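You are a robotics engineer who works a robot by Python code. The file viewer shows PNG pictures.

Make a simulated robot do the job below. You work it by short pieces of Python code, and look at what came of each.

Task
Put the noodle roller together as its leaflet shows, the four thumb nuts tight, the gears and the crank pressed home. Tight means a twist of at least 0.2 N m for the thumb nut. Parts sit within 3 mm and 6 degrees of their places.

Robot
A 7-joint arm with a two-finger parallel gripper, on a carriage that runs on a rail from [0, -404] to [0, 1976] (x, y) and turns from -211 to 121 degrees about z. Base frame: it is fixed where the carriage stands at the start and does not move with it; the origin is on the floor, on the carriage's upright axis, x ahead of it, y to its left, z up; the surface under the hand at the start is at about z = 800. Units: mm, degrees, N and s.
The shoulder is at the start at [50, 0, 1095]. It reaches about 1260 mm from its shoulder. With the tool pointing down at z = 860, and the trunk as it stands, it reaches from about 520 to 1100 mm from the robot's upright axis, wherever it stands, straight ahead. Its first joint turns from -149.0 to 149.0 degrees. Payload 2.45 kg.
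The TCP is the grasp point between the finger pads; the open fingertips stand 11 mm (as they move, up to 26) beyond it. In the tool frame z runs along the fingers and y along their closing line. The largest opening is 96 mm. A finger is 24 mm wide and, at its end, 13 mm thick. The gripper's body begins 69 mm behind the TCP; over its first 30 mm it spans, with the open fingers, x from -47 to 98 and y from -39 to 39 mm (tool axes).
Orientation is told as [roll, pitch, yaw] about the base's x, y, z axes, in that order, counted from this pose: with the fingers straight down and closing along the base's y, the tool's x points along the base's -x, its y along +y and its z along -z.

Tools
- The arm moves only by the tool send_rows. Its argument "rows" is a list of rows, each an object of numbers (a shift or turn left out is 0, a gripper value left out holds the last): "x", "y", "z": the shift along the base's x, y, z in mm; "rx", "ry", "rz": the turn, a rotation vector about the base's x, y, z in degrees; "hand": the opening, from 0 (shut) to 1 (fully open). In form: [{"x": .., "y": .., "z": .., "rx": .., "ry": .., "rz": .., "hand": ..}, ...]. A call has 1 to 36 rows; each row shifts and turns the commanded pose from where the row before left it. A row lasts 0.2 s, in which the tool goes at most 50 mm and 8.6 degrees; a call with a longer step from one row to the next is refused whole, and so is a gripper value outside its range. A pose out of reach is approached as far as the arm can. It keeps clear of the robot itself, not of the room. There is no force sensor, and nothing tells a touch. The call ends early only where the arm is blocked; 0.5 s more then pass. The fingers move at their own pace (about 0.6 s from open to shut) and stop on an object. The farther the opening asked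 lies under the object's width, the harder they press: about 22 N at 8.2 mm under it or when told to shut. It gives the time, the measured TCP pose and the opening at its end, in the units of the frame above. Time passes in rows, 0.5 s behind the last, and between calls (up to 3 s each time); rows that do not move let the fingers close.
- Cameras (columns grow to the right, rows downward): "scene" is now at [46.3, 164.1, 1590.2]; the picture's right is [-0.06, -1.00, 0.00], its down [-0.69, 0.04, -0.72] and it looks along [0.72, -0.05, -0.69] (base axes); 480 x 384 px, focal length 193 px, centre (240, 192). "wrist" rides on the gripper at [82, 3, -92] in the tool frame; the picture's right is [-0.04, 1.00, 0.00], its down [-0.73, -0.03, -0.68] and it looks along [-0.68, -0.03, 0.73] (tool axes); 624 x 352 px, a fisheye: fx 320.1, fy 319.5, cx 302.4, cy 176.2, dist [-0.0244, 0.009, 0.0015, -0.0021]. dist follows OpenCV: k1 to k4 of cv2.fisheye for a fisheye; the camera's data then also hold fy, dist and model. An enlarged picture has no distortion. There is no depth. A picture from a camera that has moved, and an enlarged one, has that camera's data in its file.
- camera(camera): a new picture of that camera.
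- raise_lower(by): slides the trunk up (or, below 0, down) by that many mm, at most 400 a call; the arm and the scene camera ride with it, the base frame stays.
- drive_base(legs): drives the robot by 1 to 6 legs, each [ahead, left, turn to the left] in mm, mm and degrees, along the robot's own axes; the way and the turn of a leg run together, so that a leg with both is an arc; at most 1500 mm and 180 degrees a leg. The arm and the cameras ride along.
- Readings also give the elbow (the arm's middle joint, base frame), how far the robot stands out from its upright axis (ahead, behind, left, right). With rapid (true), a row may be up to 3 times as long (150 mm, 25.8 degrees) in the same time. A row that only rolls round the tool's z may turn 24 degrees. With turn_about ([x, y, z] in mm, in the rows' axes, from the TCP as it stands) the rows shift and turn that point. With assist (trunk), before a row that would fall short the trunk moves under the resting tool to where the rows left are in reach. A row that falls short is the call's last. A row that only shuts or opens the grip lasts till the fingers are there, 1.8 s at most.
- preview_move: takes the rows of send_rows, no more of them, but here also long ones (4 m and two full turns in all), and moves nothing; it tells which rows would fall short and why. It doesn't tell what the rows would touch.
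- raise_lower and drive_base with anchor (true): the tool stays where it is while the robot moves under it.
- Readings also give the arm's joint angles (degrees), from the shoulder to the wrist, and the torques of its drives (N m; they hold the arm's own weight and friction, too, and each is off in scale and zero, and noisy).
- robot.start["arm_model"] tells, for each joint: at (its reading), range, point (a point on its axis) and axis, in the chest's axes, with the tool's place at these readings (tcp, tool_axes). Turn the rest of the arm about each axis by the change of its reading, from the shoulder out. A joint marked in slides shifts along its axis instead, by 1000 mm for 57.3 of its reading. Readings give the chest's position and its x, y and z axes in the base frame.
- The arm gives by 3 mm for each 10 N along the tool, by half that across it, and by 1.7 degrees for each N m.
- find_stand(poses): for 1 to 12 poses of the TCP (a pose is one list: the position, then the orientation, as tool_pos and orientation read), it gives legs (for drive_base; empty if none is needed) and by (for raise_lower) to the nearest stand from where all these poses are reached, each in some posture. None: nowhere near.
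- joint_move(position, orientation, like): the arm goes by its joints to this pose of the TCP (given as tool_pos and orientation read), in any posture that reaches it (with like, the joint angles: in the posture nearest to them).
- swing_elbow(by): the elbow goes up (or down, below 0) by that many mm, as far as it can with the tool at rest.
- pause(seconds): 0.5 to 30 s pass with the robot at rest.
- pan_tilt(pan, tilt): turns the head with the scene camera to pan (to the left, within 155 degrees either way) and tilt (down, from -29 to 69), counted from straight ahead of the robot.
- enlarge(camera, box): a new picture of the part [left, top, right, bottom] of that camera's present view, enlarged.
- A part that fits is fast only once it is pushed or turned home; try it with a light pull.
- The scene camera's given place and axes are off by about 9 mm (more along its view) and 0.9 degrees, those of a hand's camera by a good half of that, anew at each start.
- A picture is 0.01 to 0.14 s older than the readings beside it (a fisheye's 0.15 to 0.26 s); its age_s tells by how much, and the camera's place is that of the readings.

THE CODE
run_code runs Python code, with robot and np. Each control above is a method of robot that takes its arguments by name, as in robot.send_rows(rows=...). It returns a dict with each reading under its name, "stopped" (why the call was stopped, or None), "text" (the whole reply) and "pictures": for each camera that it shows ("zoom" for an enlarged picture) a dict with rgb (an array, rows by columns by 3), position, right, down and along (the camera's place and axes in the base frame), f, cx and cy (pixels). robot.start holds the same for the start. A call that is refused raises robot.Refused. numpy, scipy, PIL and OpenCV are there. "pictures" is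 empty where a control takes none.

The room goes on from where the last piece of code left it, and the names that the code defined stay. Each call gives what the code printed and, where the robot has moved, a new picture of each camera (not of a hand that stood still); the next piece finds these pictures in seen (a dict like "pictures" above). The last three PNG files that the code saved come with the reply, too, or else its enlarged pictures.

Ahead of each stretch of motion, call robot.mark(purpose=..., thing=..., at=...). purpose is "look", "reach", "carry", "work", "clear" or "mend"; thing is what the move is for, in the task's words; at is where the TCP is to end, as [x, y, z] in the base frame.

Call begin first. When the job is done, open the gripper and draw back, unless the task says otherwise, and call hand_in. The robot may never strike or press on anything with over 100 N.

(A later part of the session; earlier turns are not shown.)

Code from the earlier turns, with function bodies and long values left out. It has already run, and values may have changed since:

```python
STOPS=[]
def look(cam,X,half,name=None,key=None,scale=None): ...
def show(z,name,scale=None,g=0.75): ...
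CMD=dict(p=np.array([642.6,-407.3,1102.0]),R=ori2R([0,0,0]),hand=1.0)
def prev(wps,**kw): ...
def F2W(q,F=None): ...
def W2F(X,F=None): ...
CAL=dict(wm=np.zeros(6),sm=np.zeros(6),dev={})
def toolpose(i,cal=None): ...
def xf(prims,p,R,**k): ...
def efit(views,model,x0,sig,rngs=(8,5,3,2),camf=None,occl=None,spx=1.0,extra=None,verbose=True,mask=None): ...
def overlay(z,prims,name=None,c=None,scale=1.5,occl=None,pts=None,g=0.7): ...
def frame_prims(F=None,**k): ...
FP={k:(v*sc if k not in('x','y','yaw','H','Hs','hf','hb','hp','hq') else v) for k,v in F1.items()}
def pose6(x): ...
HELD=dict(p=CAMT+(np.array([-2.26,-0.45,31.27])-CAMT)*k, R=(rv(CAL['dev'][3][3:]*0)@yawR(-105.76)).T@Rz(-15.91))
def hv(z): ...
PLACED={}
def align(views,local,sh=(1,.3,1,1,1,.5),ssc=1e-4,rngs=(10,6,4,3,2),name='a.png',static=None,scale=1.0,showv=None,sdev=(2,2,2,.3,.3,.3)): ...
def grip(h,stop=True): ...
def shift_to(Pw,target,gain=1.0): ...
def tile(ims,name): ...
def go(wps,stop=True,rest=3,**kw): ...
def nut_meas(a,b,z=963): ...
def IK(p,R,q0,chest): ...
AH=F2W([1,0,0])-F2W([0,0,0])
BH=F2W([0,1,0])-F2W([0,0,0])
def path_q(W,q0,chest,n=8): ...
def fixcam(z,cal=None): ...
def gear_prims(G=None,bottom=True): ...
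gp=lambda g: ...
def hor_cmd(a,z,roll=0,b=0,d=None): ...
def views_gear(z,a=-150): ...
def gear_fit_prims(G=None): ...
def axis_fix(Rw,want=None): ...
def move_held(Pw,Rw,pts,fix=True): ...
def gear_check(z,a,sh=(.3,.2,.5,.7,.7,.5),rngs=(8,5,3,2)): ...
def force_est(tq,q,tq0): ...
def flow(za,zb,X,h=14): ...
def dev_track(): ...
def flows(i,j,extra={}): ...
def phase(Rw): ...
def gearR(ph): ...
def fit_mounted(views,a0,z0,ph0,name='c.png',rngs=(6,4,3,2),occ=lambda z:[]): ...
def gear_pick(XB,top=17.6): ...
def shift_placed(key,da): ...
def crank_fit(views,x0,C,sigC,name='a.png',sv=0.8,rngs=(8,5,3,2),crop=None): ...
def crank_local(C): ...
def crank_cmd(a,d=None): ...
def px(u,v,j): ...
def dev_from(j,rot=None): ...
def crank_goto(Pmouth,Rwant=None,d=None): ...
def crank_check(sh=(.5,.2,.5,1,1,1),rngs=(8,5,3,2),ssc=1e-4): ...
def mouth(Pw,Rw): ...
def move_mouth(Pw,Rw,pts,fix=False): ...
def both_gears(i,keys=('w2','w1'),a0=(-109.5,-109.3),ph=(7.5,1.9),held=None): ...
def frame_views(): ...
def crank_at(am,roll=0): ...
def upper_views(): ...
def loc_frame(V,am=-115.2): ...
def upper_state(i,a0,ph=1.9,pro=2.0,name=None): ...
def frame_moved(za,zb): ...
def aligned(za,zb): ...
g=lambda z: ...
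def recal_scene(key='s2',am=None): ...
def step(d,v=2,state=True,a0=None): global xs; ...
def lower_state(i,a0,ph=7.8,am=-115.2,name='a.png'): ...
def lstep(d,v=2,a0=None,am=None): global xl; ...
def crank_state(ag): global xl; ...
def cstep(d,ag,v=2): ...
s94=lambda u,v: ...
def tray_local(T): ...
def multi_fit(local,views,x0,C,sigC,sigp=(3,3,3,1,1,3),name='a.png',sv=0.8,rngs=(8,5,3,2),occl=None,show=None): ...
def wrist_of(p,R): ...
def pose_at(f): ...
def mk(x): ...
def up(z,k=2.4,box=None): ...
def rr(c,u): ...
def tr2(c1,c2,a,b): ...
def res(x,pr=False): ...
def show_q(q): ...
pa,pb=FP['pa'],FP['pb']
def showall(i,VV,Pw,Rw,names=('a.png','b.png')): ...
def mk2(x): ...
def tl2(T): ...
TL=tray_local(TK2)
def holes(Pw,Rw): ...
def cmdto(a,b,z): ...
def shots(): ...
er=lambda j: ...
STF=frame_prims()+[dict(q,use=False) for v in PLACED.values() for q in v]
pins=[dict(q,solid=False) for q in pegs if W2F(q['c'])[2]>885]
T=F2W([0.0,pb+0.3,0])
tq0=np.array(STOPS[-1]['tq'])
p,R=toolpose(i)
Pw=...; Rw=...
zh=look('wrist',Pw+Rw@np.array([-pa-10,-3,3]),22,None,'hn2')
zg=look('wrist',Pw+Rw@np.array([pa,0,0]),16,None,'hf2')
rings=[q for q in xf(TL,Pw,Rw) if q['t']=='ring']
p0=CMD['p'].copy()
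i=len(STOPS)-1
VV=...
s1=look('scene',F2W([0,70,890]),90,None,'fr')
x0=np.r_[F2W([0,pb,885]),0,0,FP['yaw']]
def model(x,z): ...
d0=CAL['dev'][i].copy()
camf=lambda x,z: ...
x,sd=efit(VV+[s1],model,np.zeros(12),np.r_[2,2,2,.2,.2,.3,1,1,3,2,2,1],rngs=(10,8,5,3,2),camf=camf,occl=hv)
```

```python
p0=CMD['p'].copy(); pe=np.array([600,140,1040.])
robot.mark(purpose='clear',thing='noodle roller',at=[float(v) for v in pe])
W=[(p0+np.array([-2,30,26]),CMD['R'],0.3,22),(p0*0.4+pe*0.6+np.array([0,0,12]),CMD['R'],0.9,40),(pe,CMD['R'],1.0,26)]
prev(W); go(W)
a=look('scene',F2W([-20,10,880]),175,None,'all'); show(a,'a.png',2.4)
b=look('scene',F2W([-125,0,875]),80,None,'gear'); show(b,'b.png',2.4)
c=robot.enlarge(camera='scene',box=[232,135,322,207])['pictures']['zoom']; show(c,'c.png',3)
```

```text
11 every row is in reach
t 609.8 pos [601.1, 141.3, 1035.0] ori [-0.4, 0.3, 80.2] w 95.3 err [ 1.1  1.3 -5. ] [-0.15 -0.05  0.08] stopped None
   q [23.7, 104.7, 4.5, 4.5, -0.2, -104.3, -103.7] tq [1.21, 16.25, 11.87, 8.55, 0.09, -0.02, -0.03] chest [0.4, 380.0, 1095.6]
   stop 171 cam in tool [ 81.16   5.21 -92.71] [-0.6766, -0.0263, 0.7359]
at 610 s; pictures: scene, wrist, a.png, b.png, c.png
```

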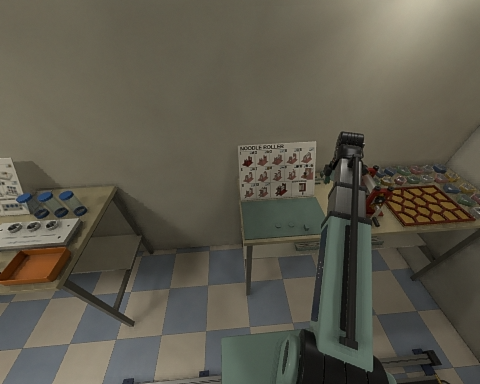

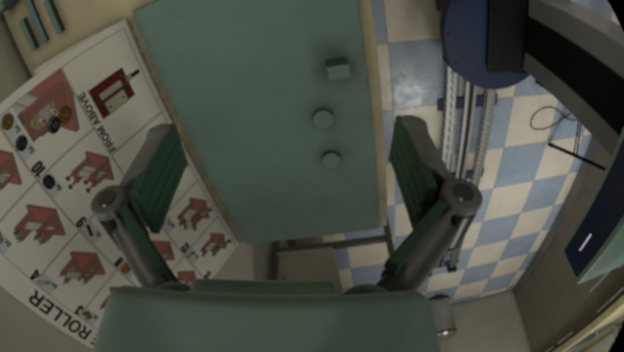

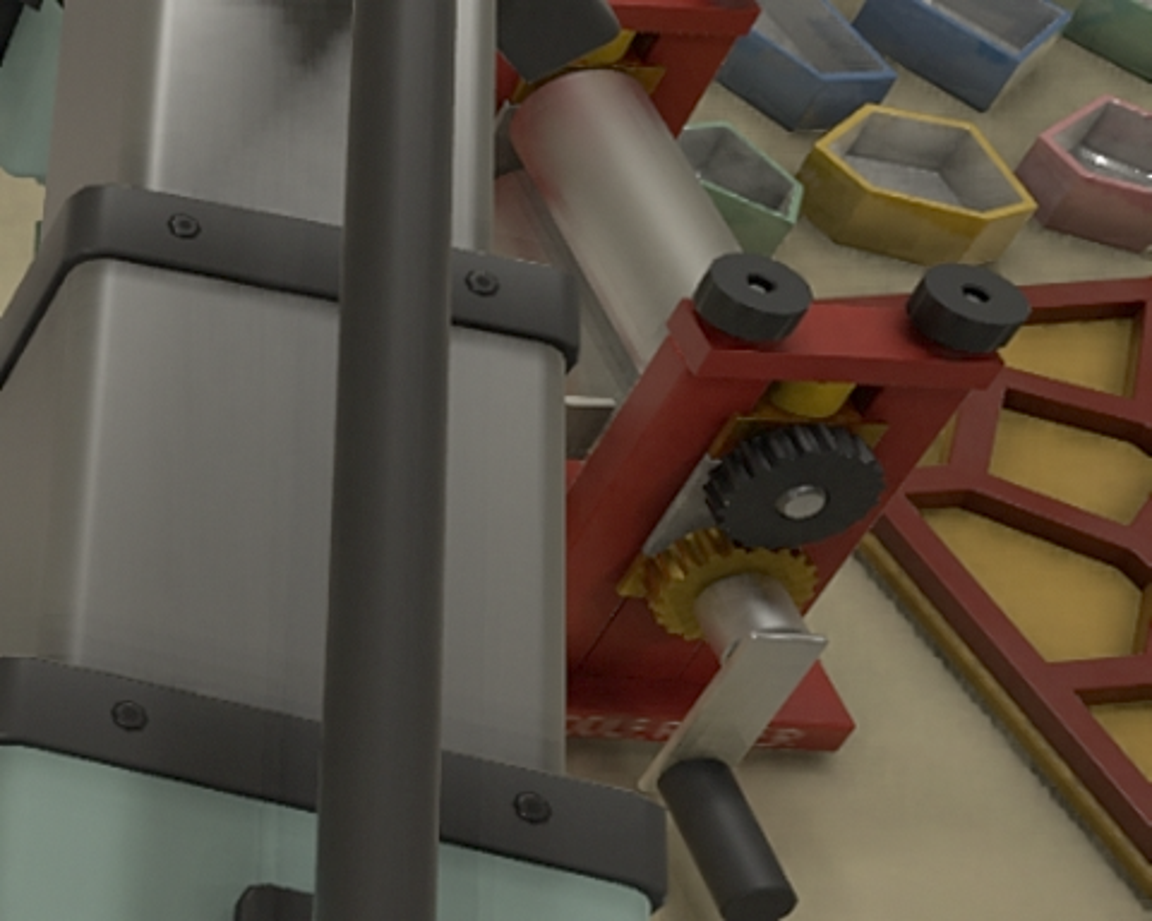

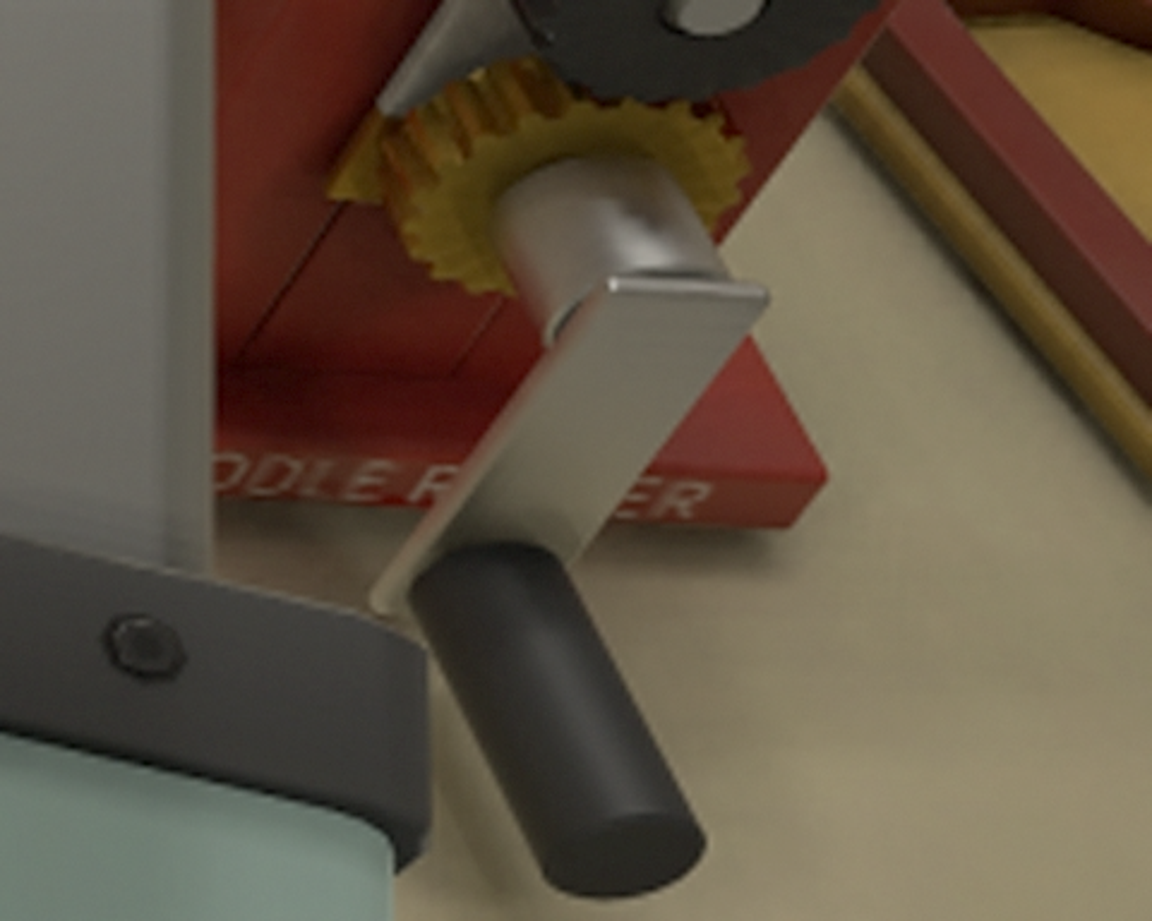

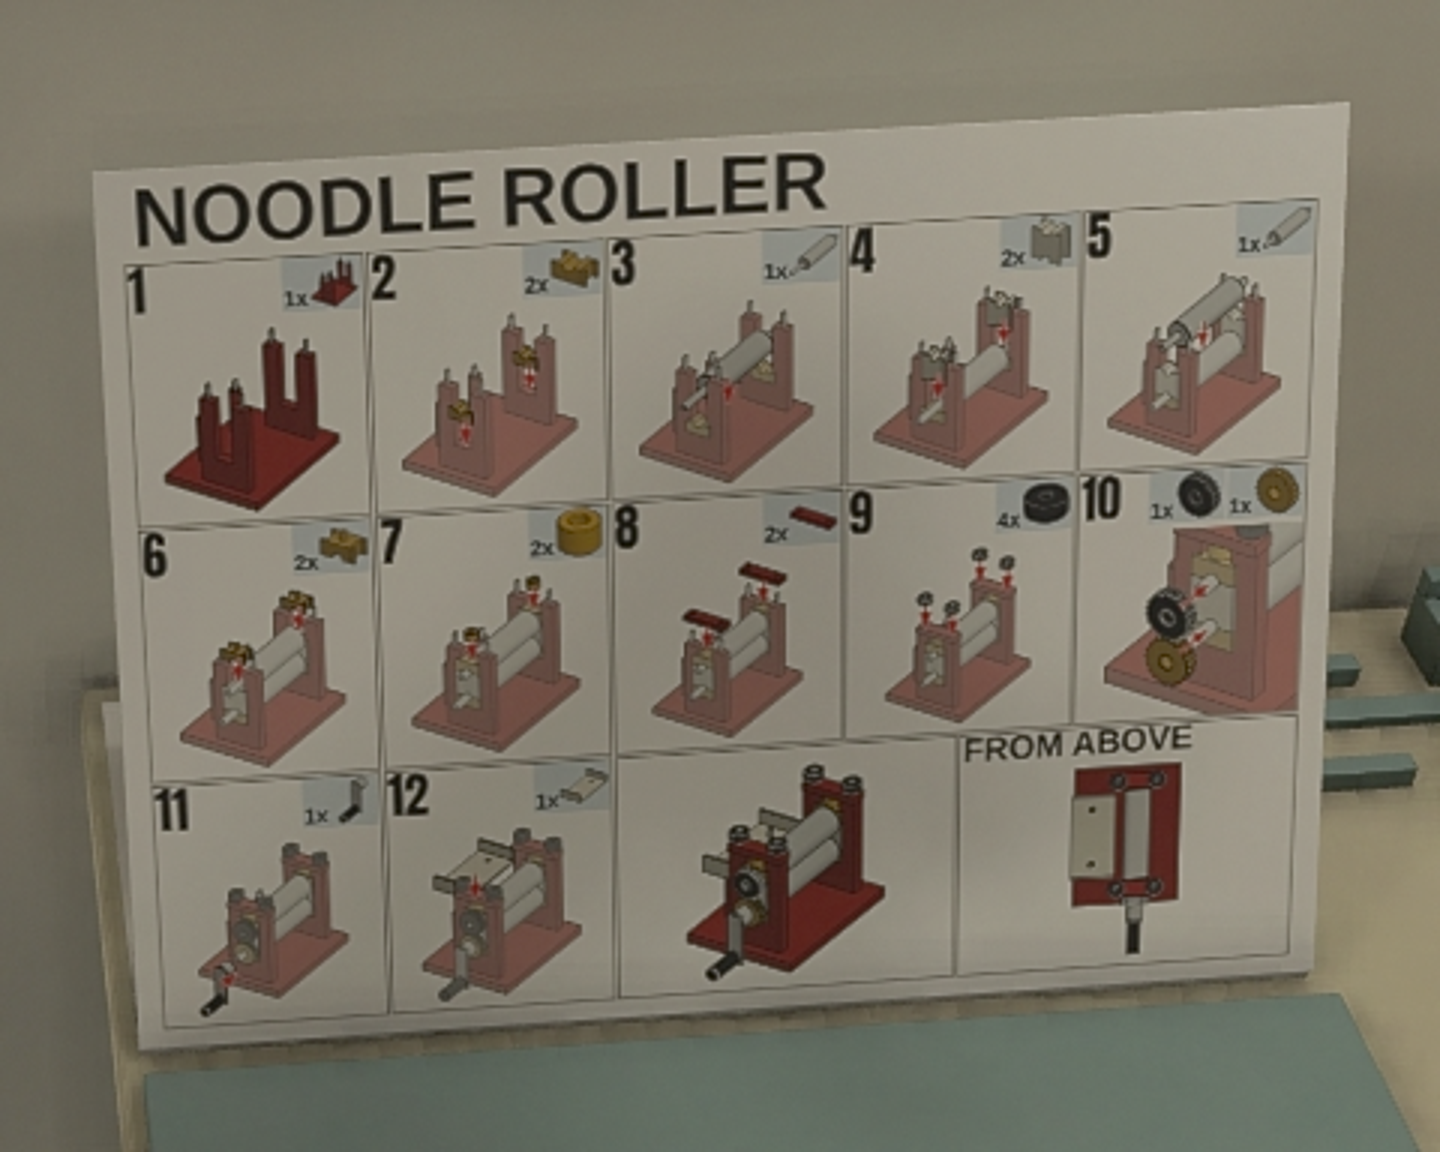

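```python
CAL['dev'].setdefault(171,CAL['dev'][170].copy())
g=look('scene',F2W([-115,0,885]),62,None,'gear2')
base=frame_prims()+[q for k,v in PLACED.items() if not k.startswith('gear') for q in v]
GU,GL,CK=PLACED['gearU'],PLACED['gearL'],crank_at(-111)
def sh(P,d): return xf(P,d*AH,np.eye(3))
def model(x,z): return base+sh(GU,x[0])+sh(GL,x[1])+sh(CK,x[2])
camf=lambda x,z: fixcam(z,dict(CAL,sm=CAL['sm']+np.r_[0,0,0,x[3:6]]))
x,sd=efit([g,b,a],model,np.zeros(6),np.r_[3,3,3,.15,.15,.15],rngs=(8,5,3,2),camf=camf,occl=hv); print(x,sd)
overlay(g,model(x,g),'a.png',c=camf(x,g),occl=hv(g),scale=2.4)
t=robot.enlarge(camera='wrist',box=[75,55,155,135])['pictures']['zoom']; show(t,'b.png',1.6)
t2=robot.enlarge(camera='scene',box=[230,140,480,260])['pictures']['zoom']; show(t2,'c.png',3)
```

```text
fit (stop,n,med px) [(171, 254, 0.73), (171, 265, 0.61), (171, 755, 0.62)]
[ 1.31 -0.    1.21  0.22 -0.27 -0.29] [0.08 3.   0.13 0.01 0.02 0.02]
at 610 s; pictures: a.png, b.png, c.png
```

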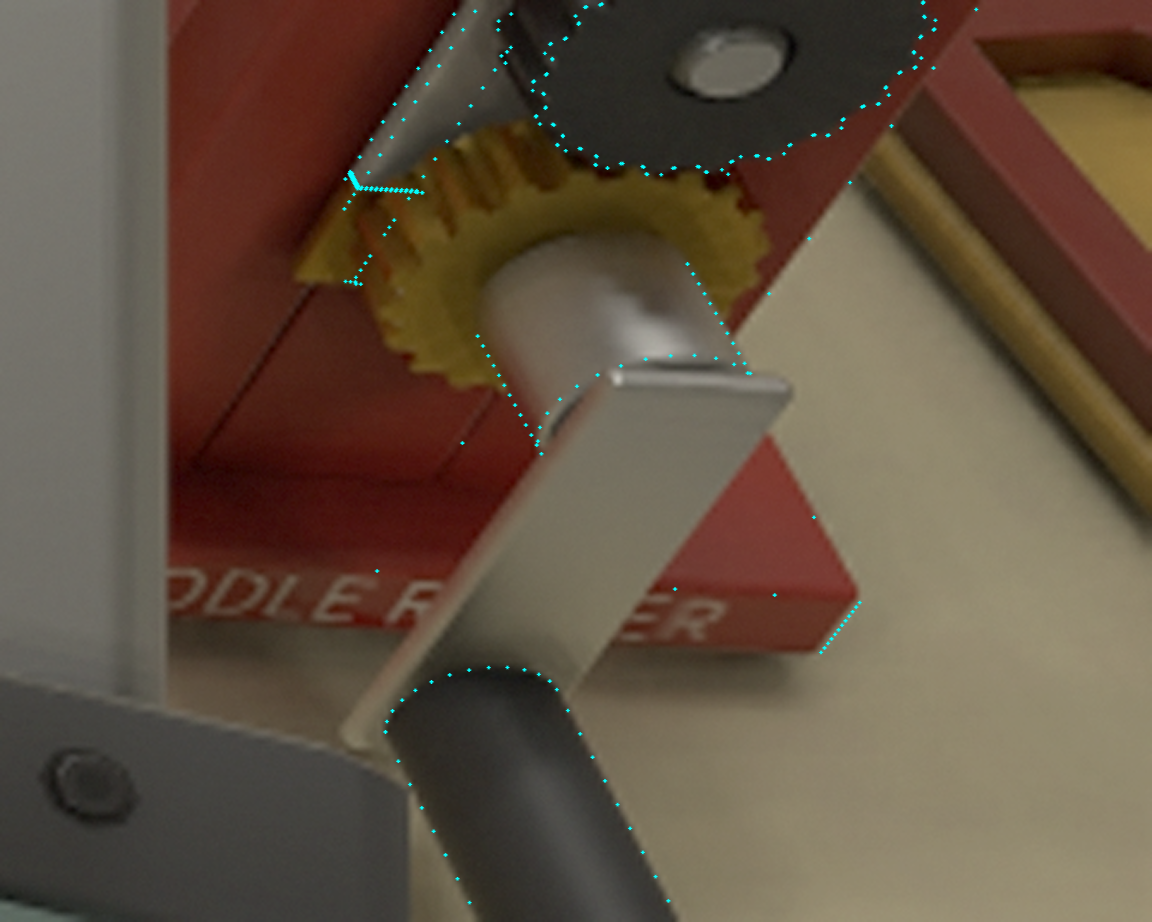

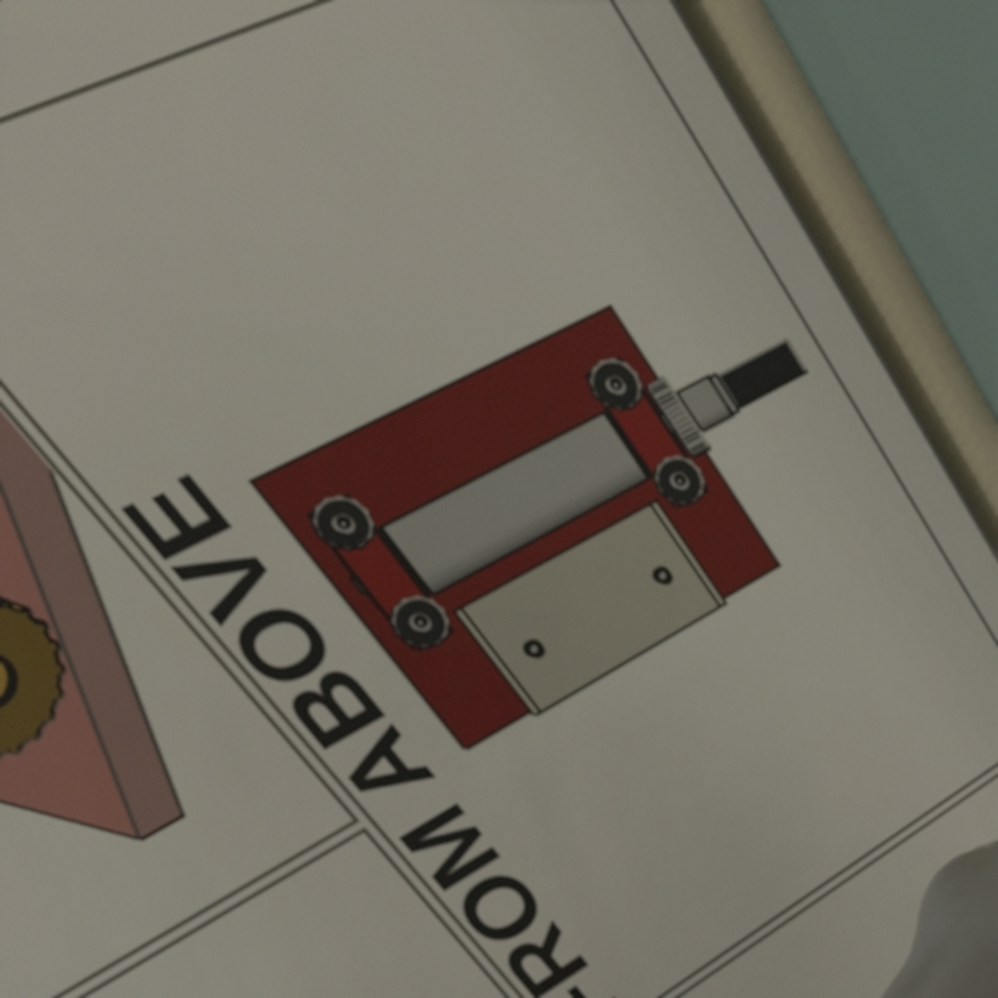

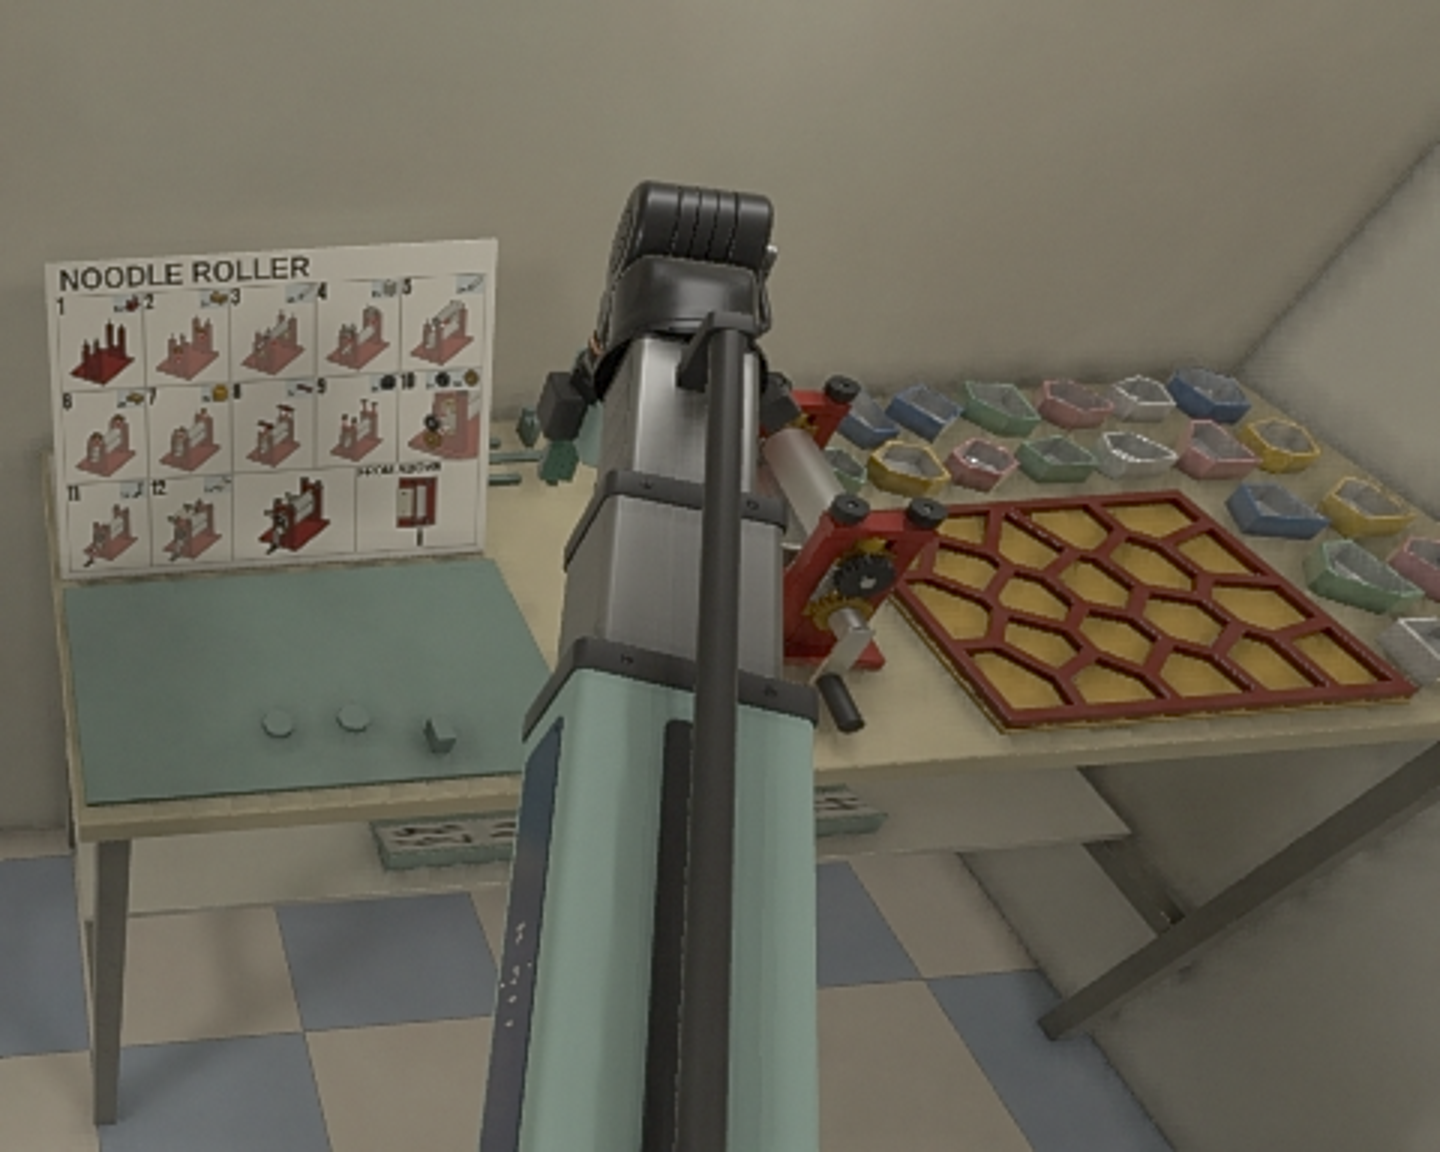

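Request:
hand_in()

```text
Handed in.
```

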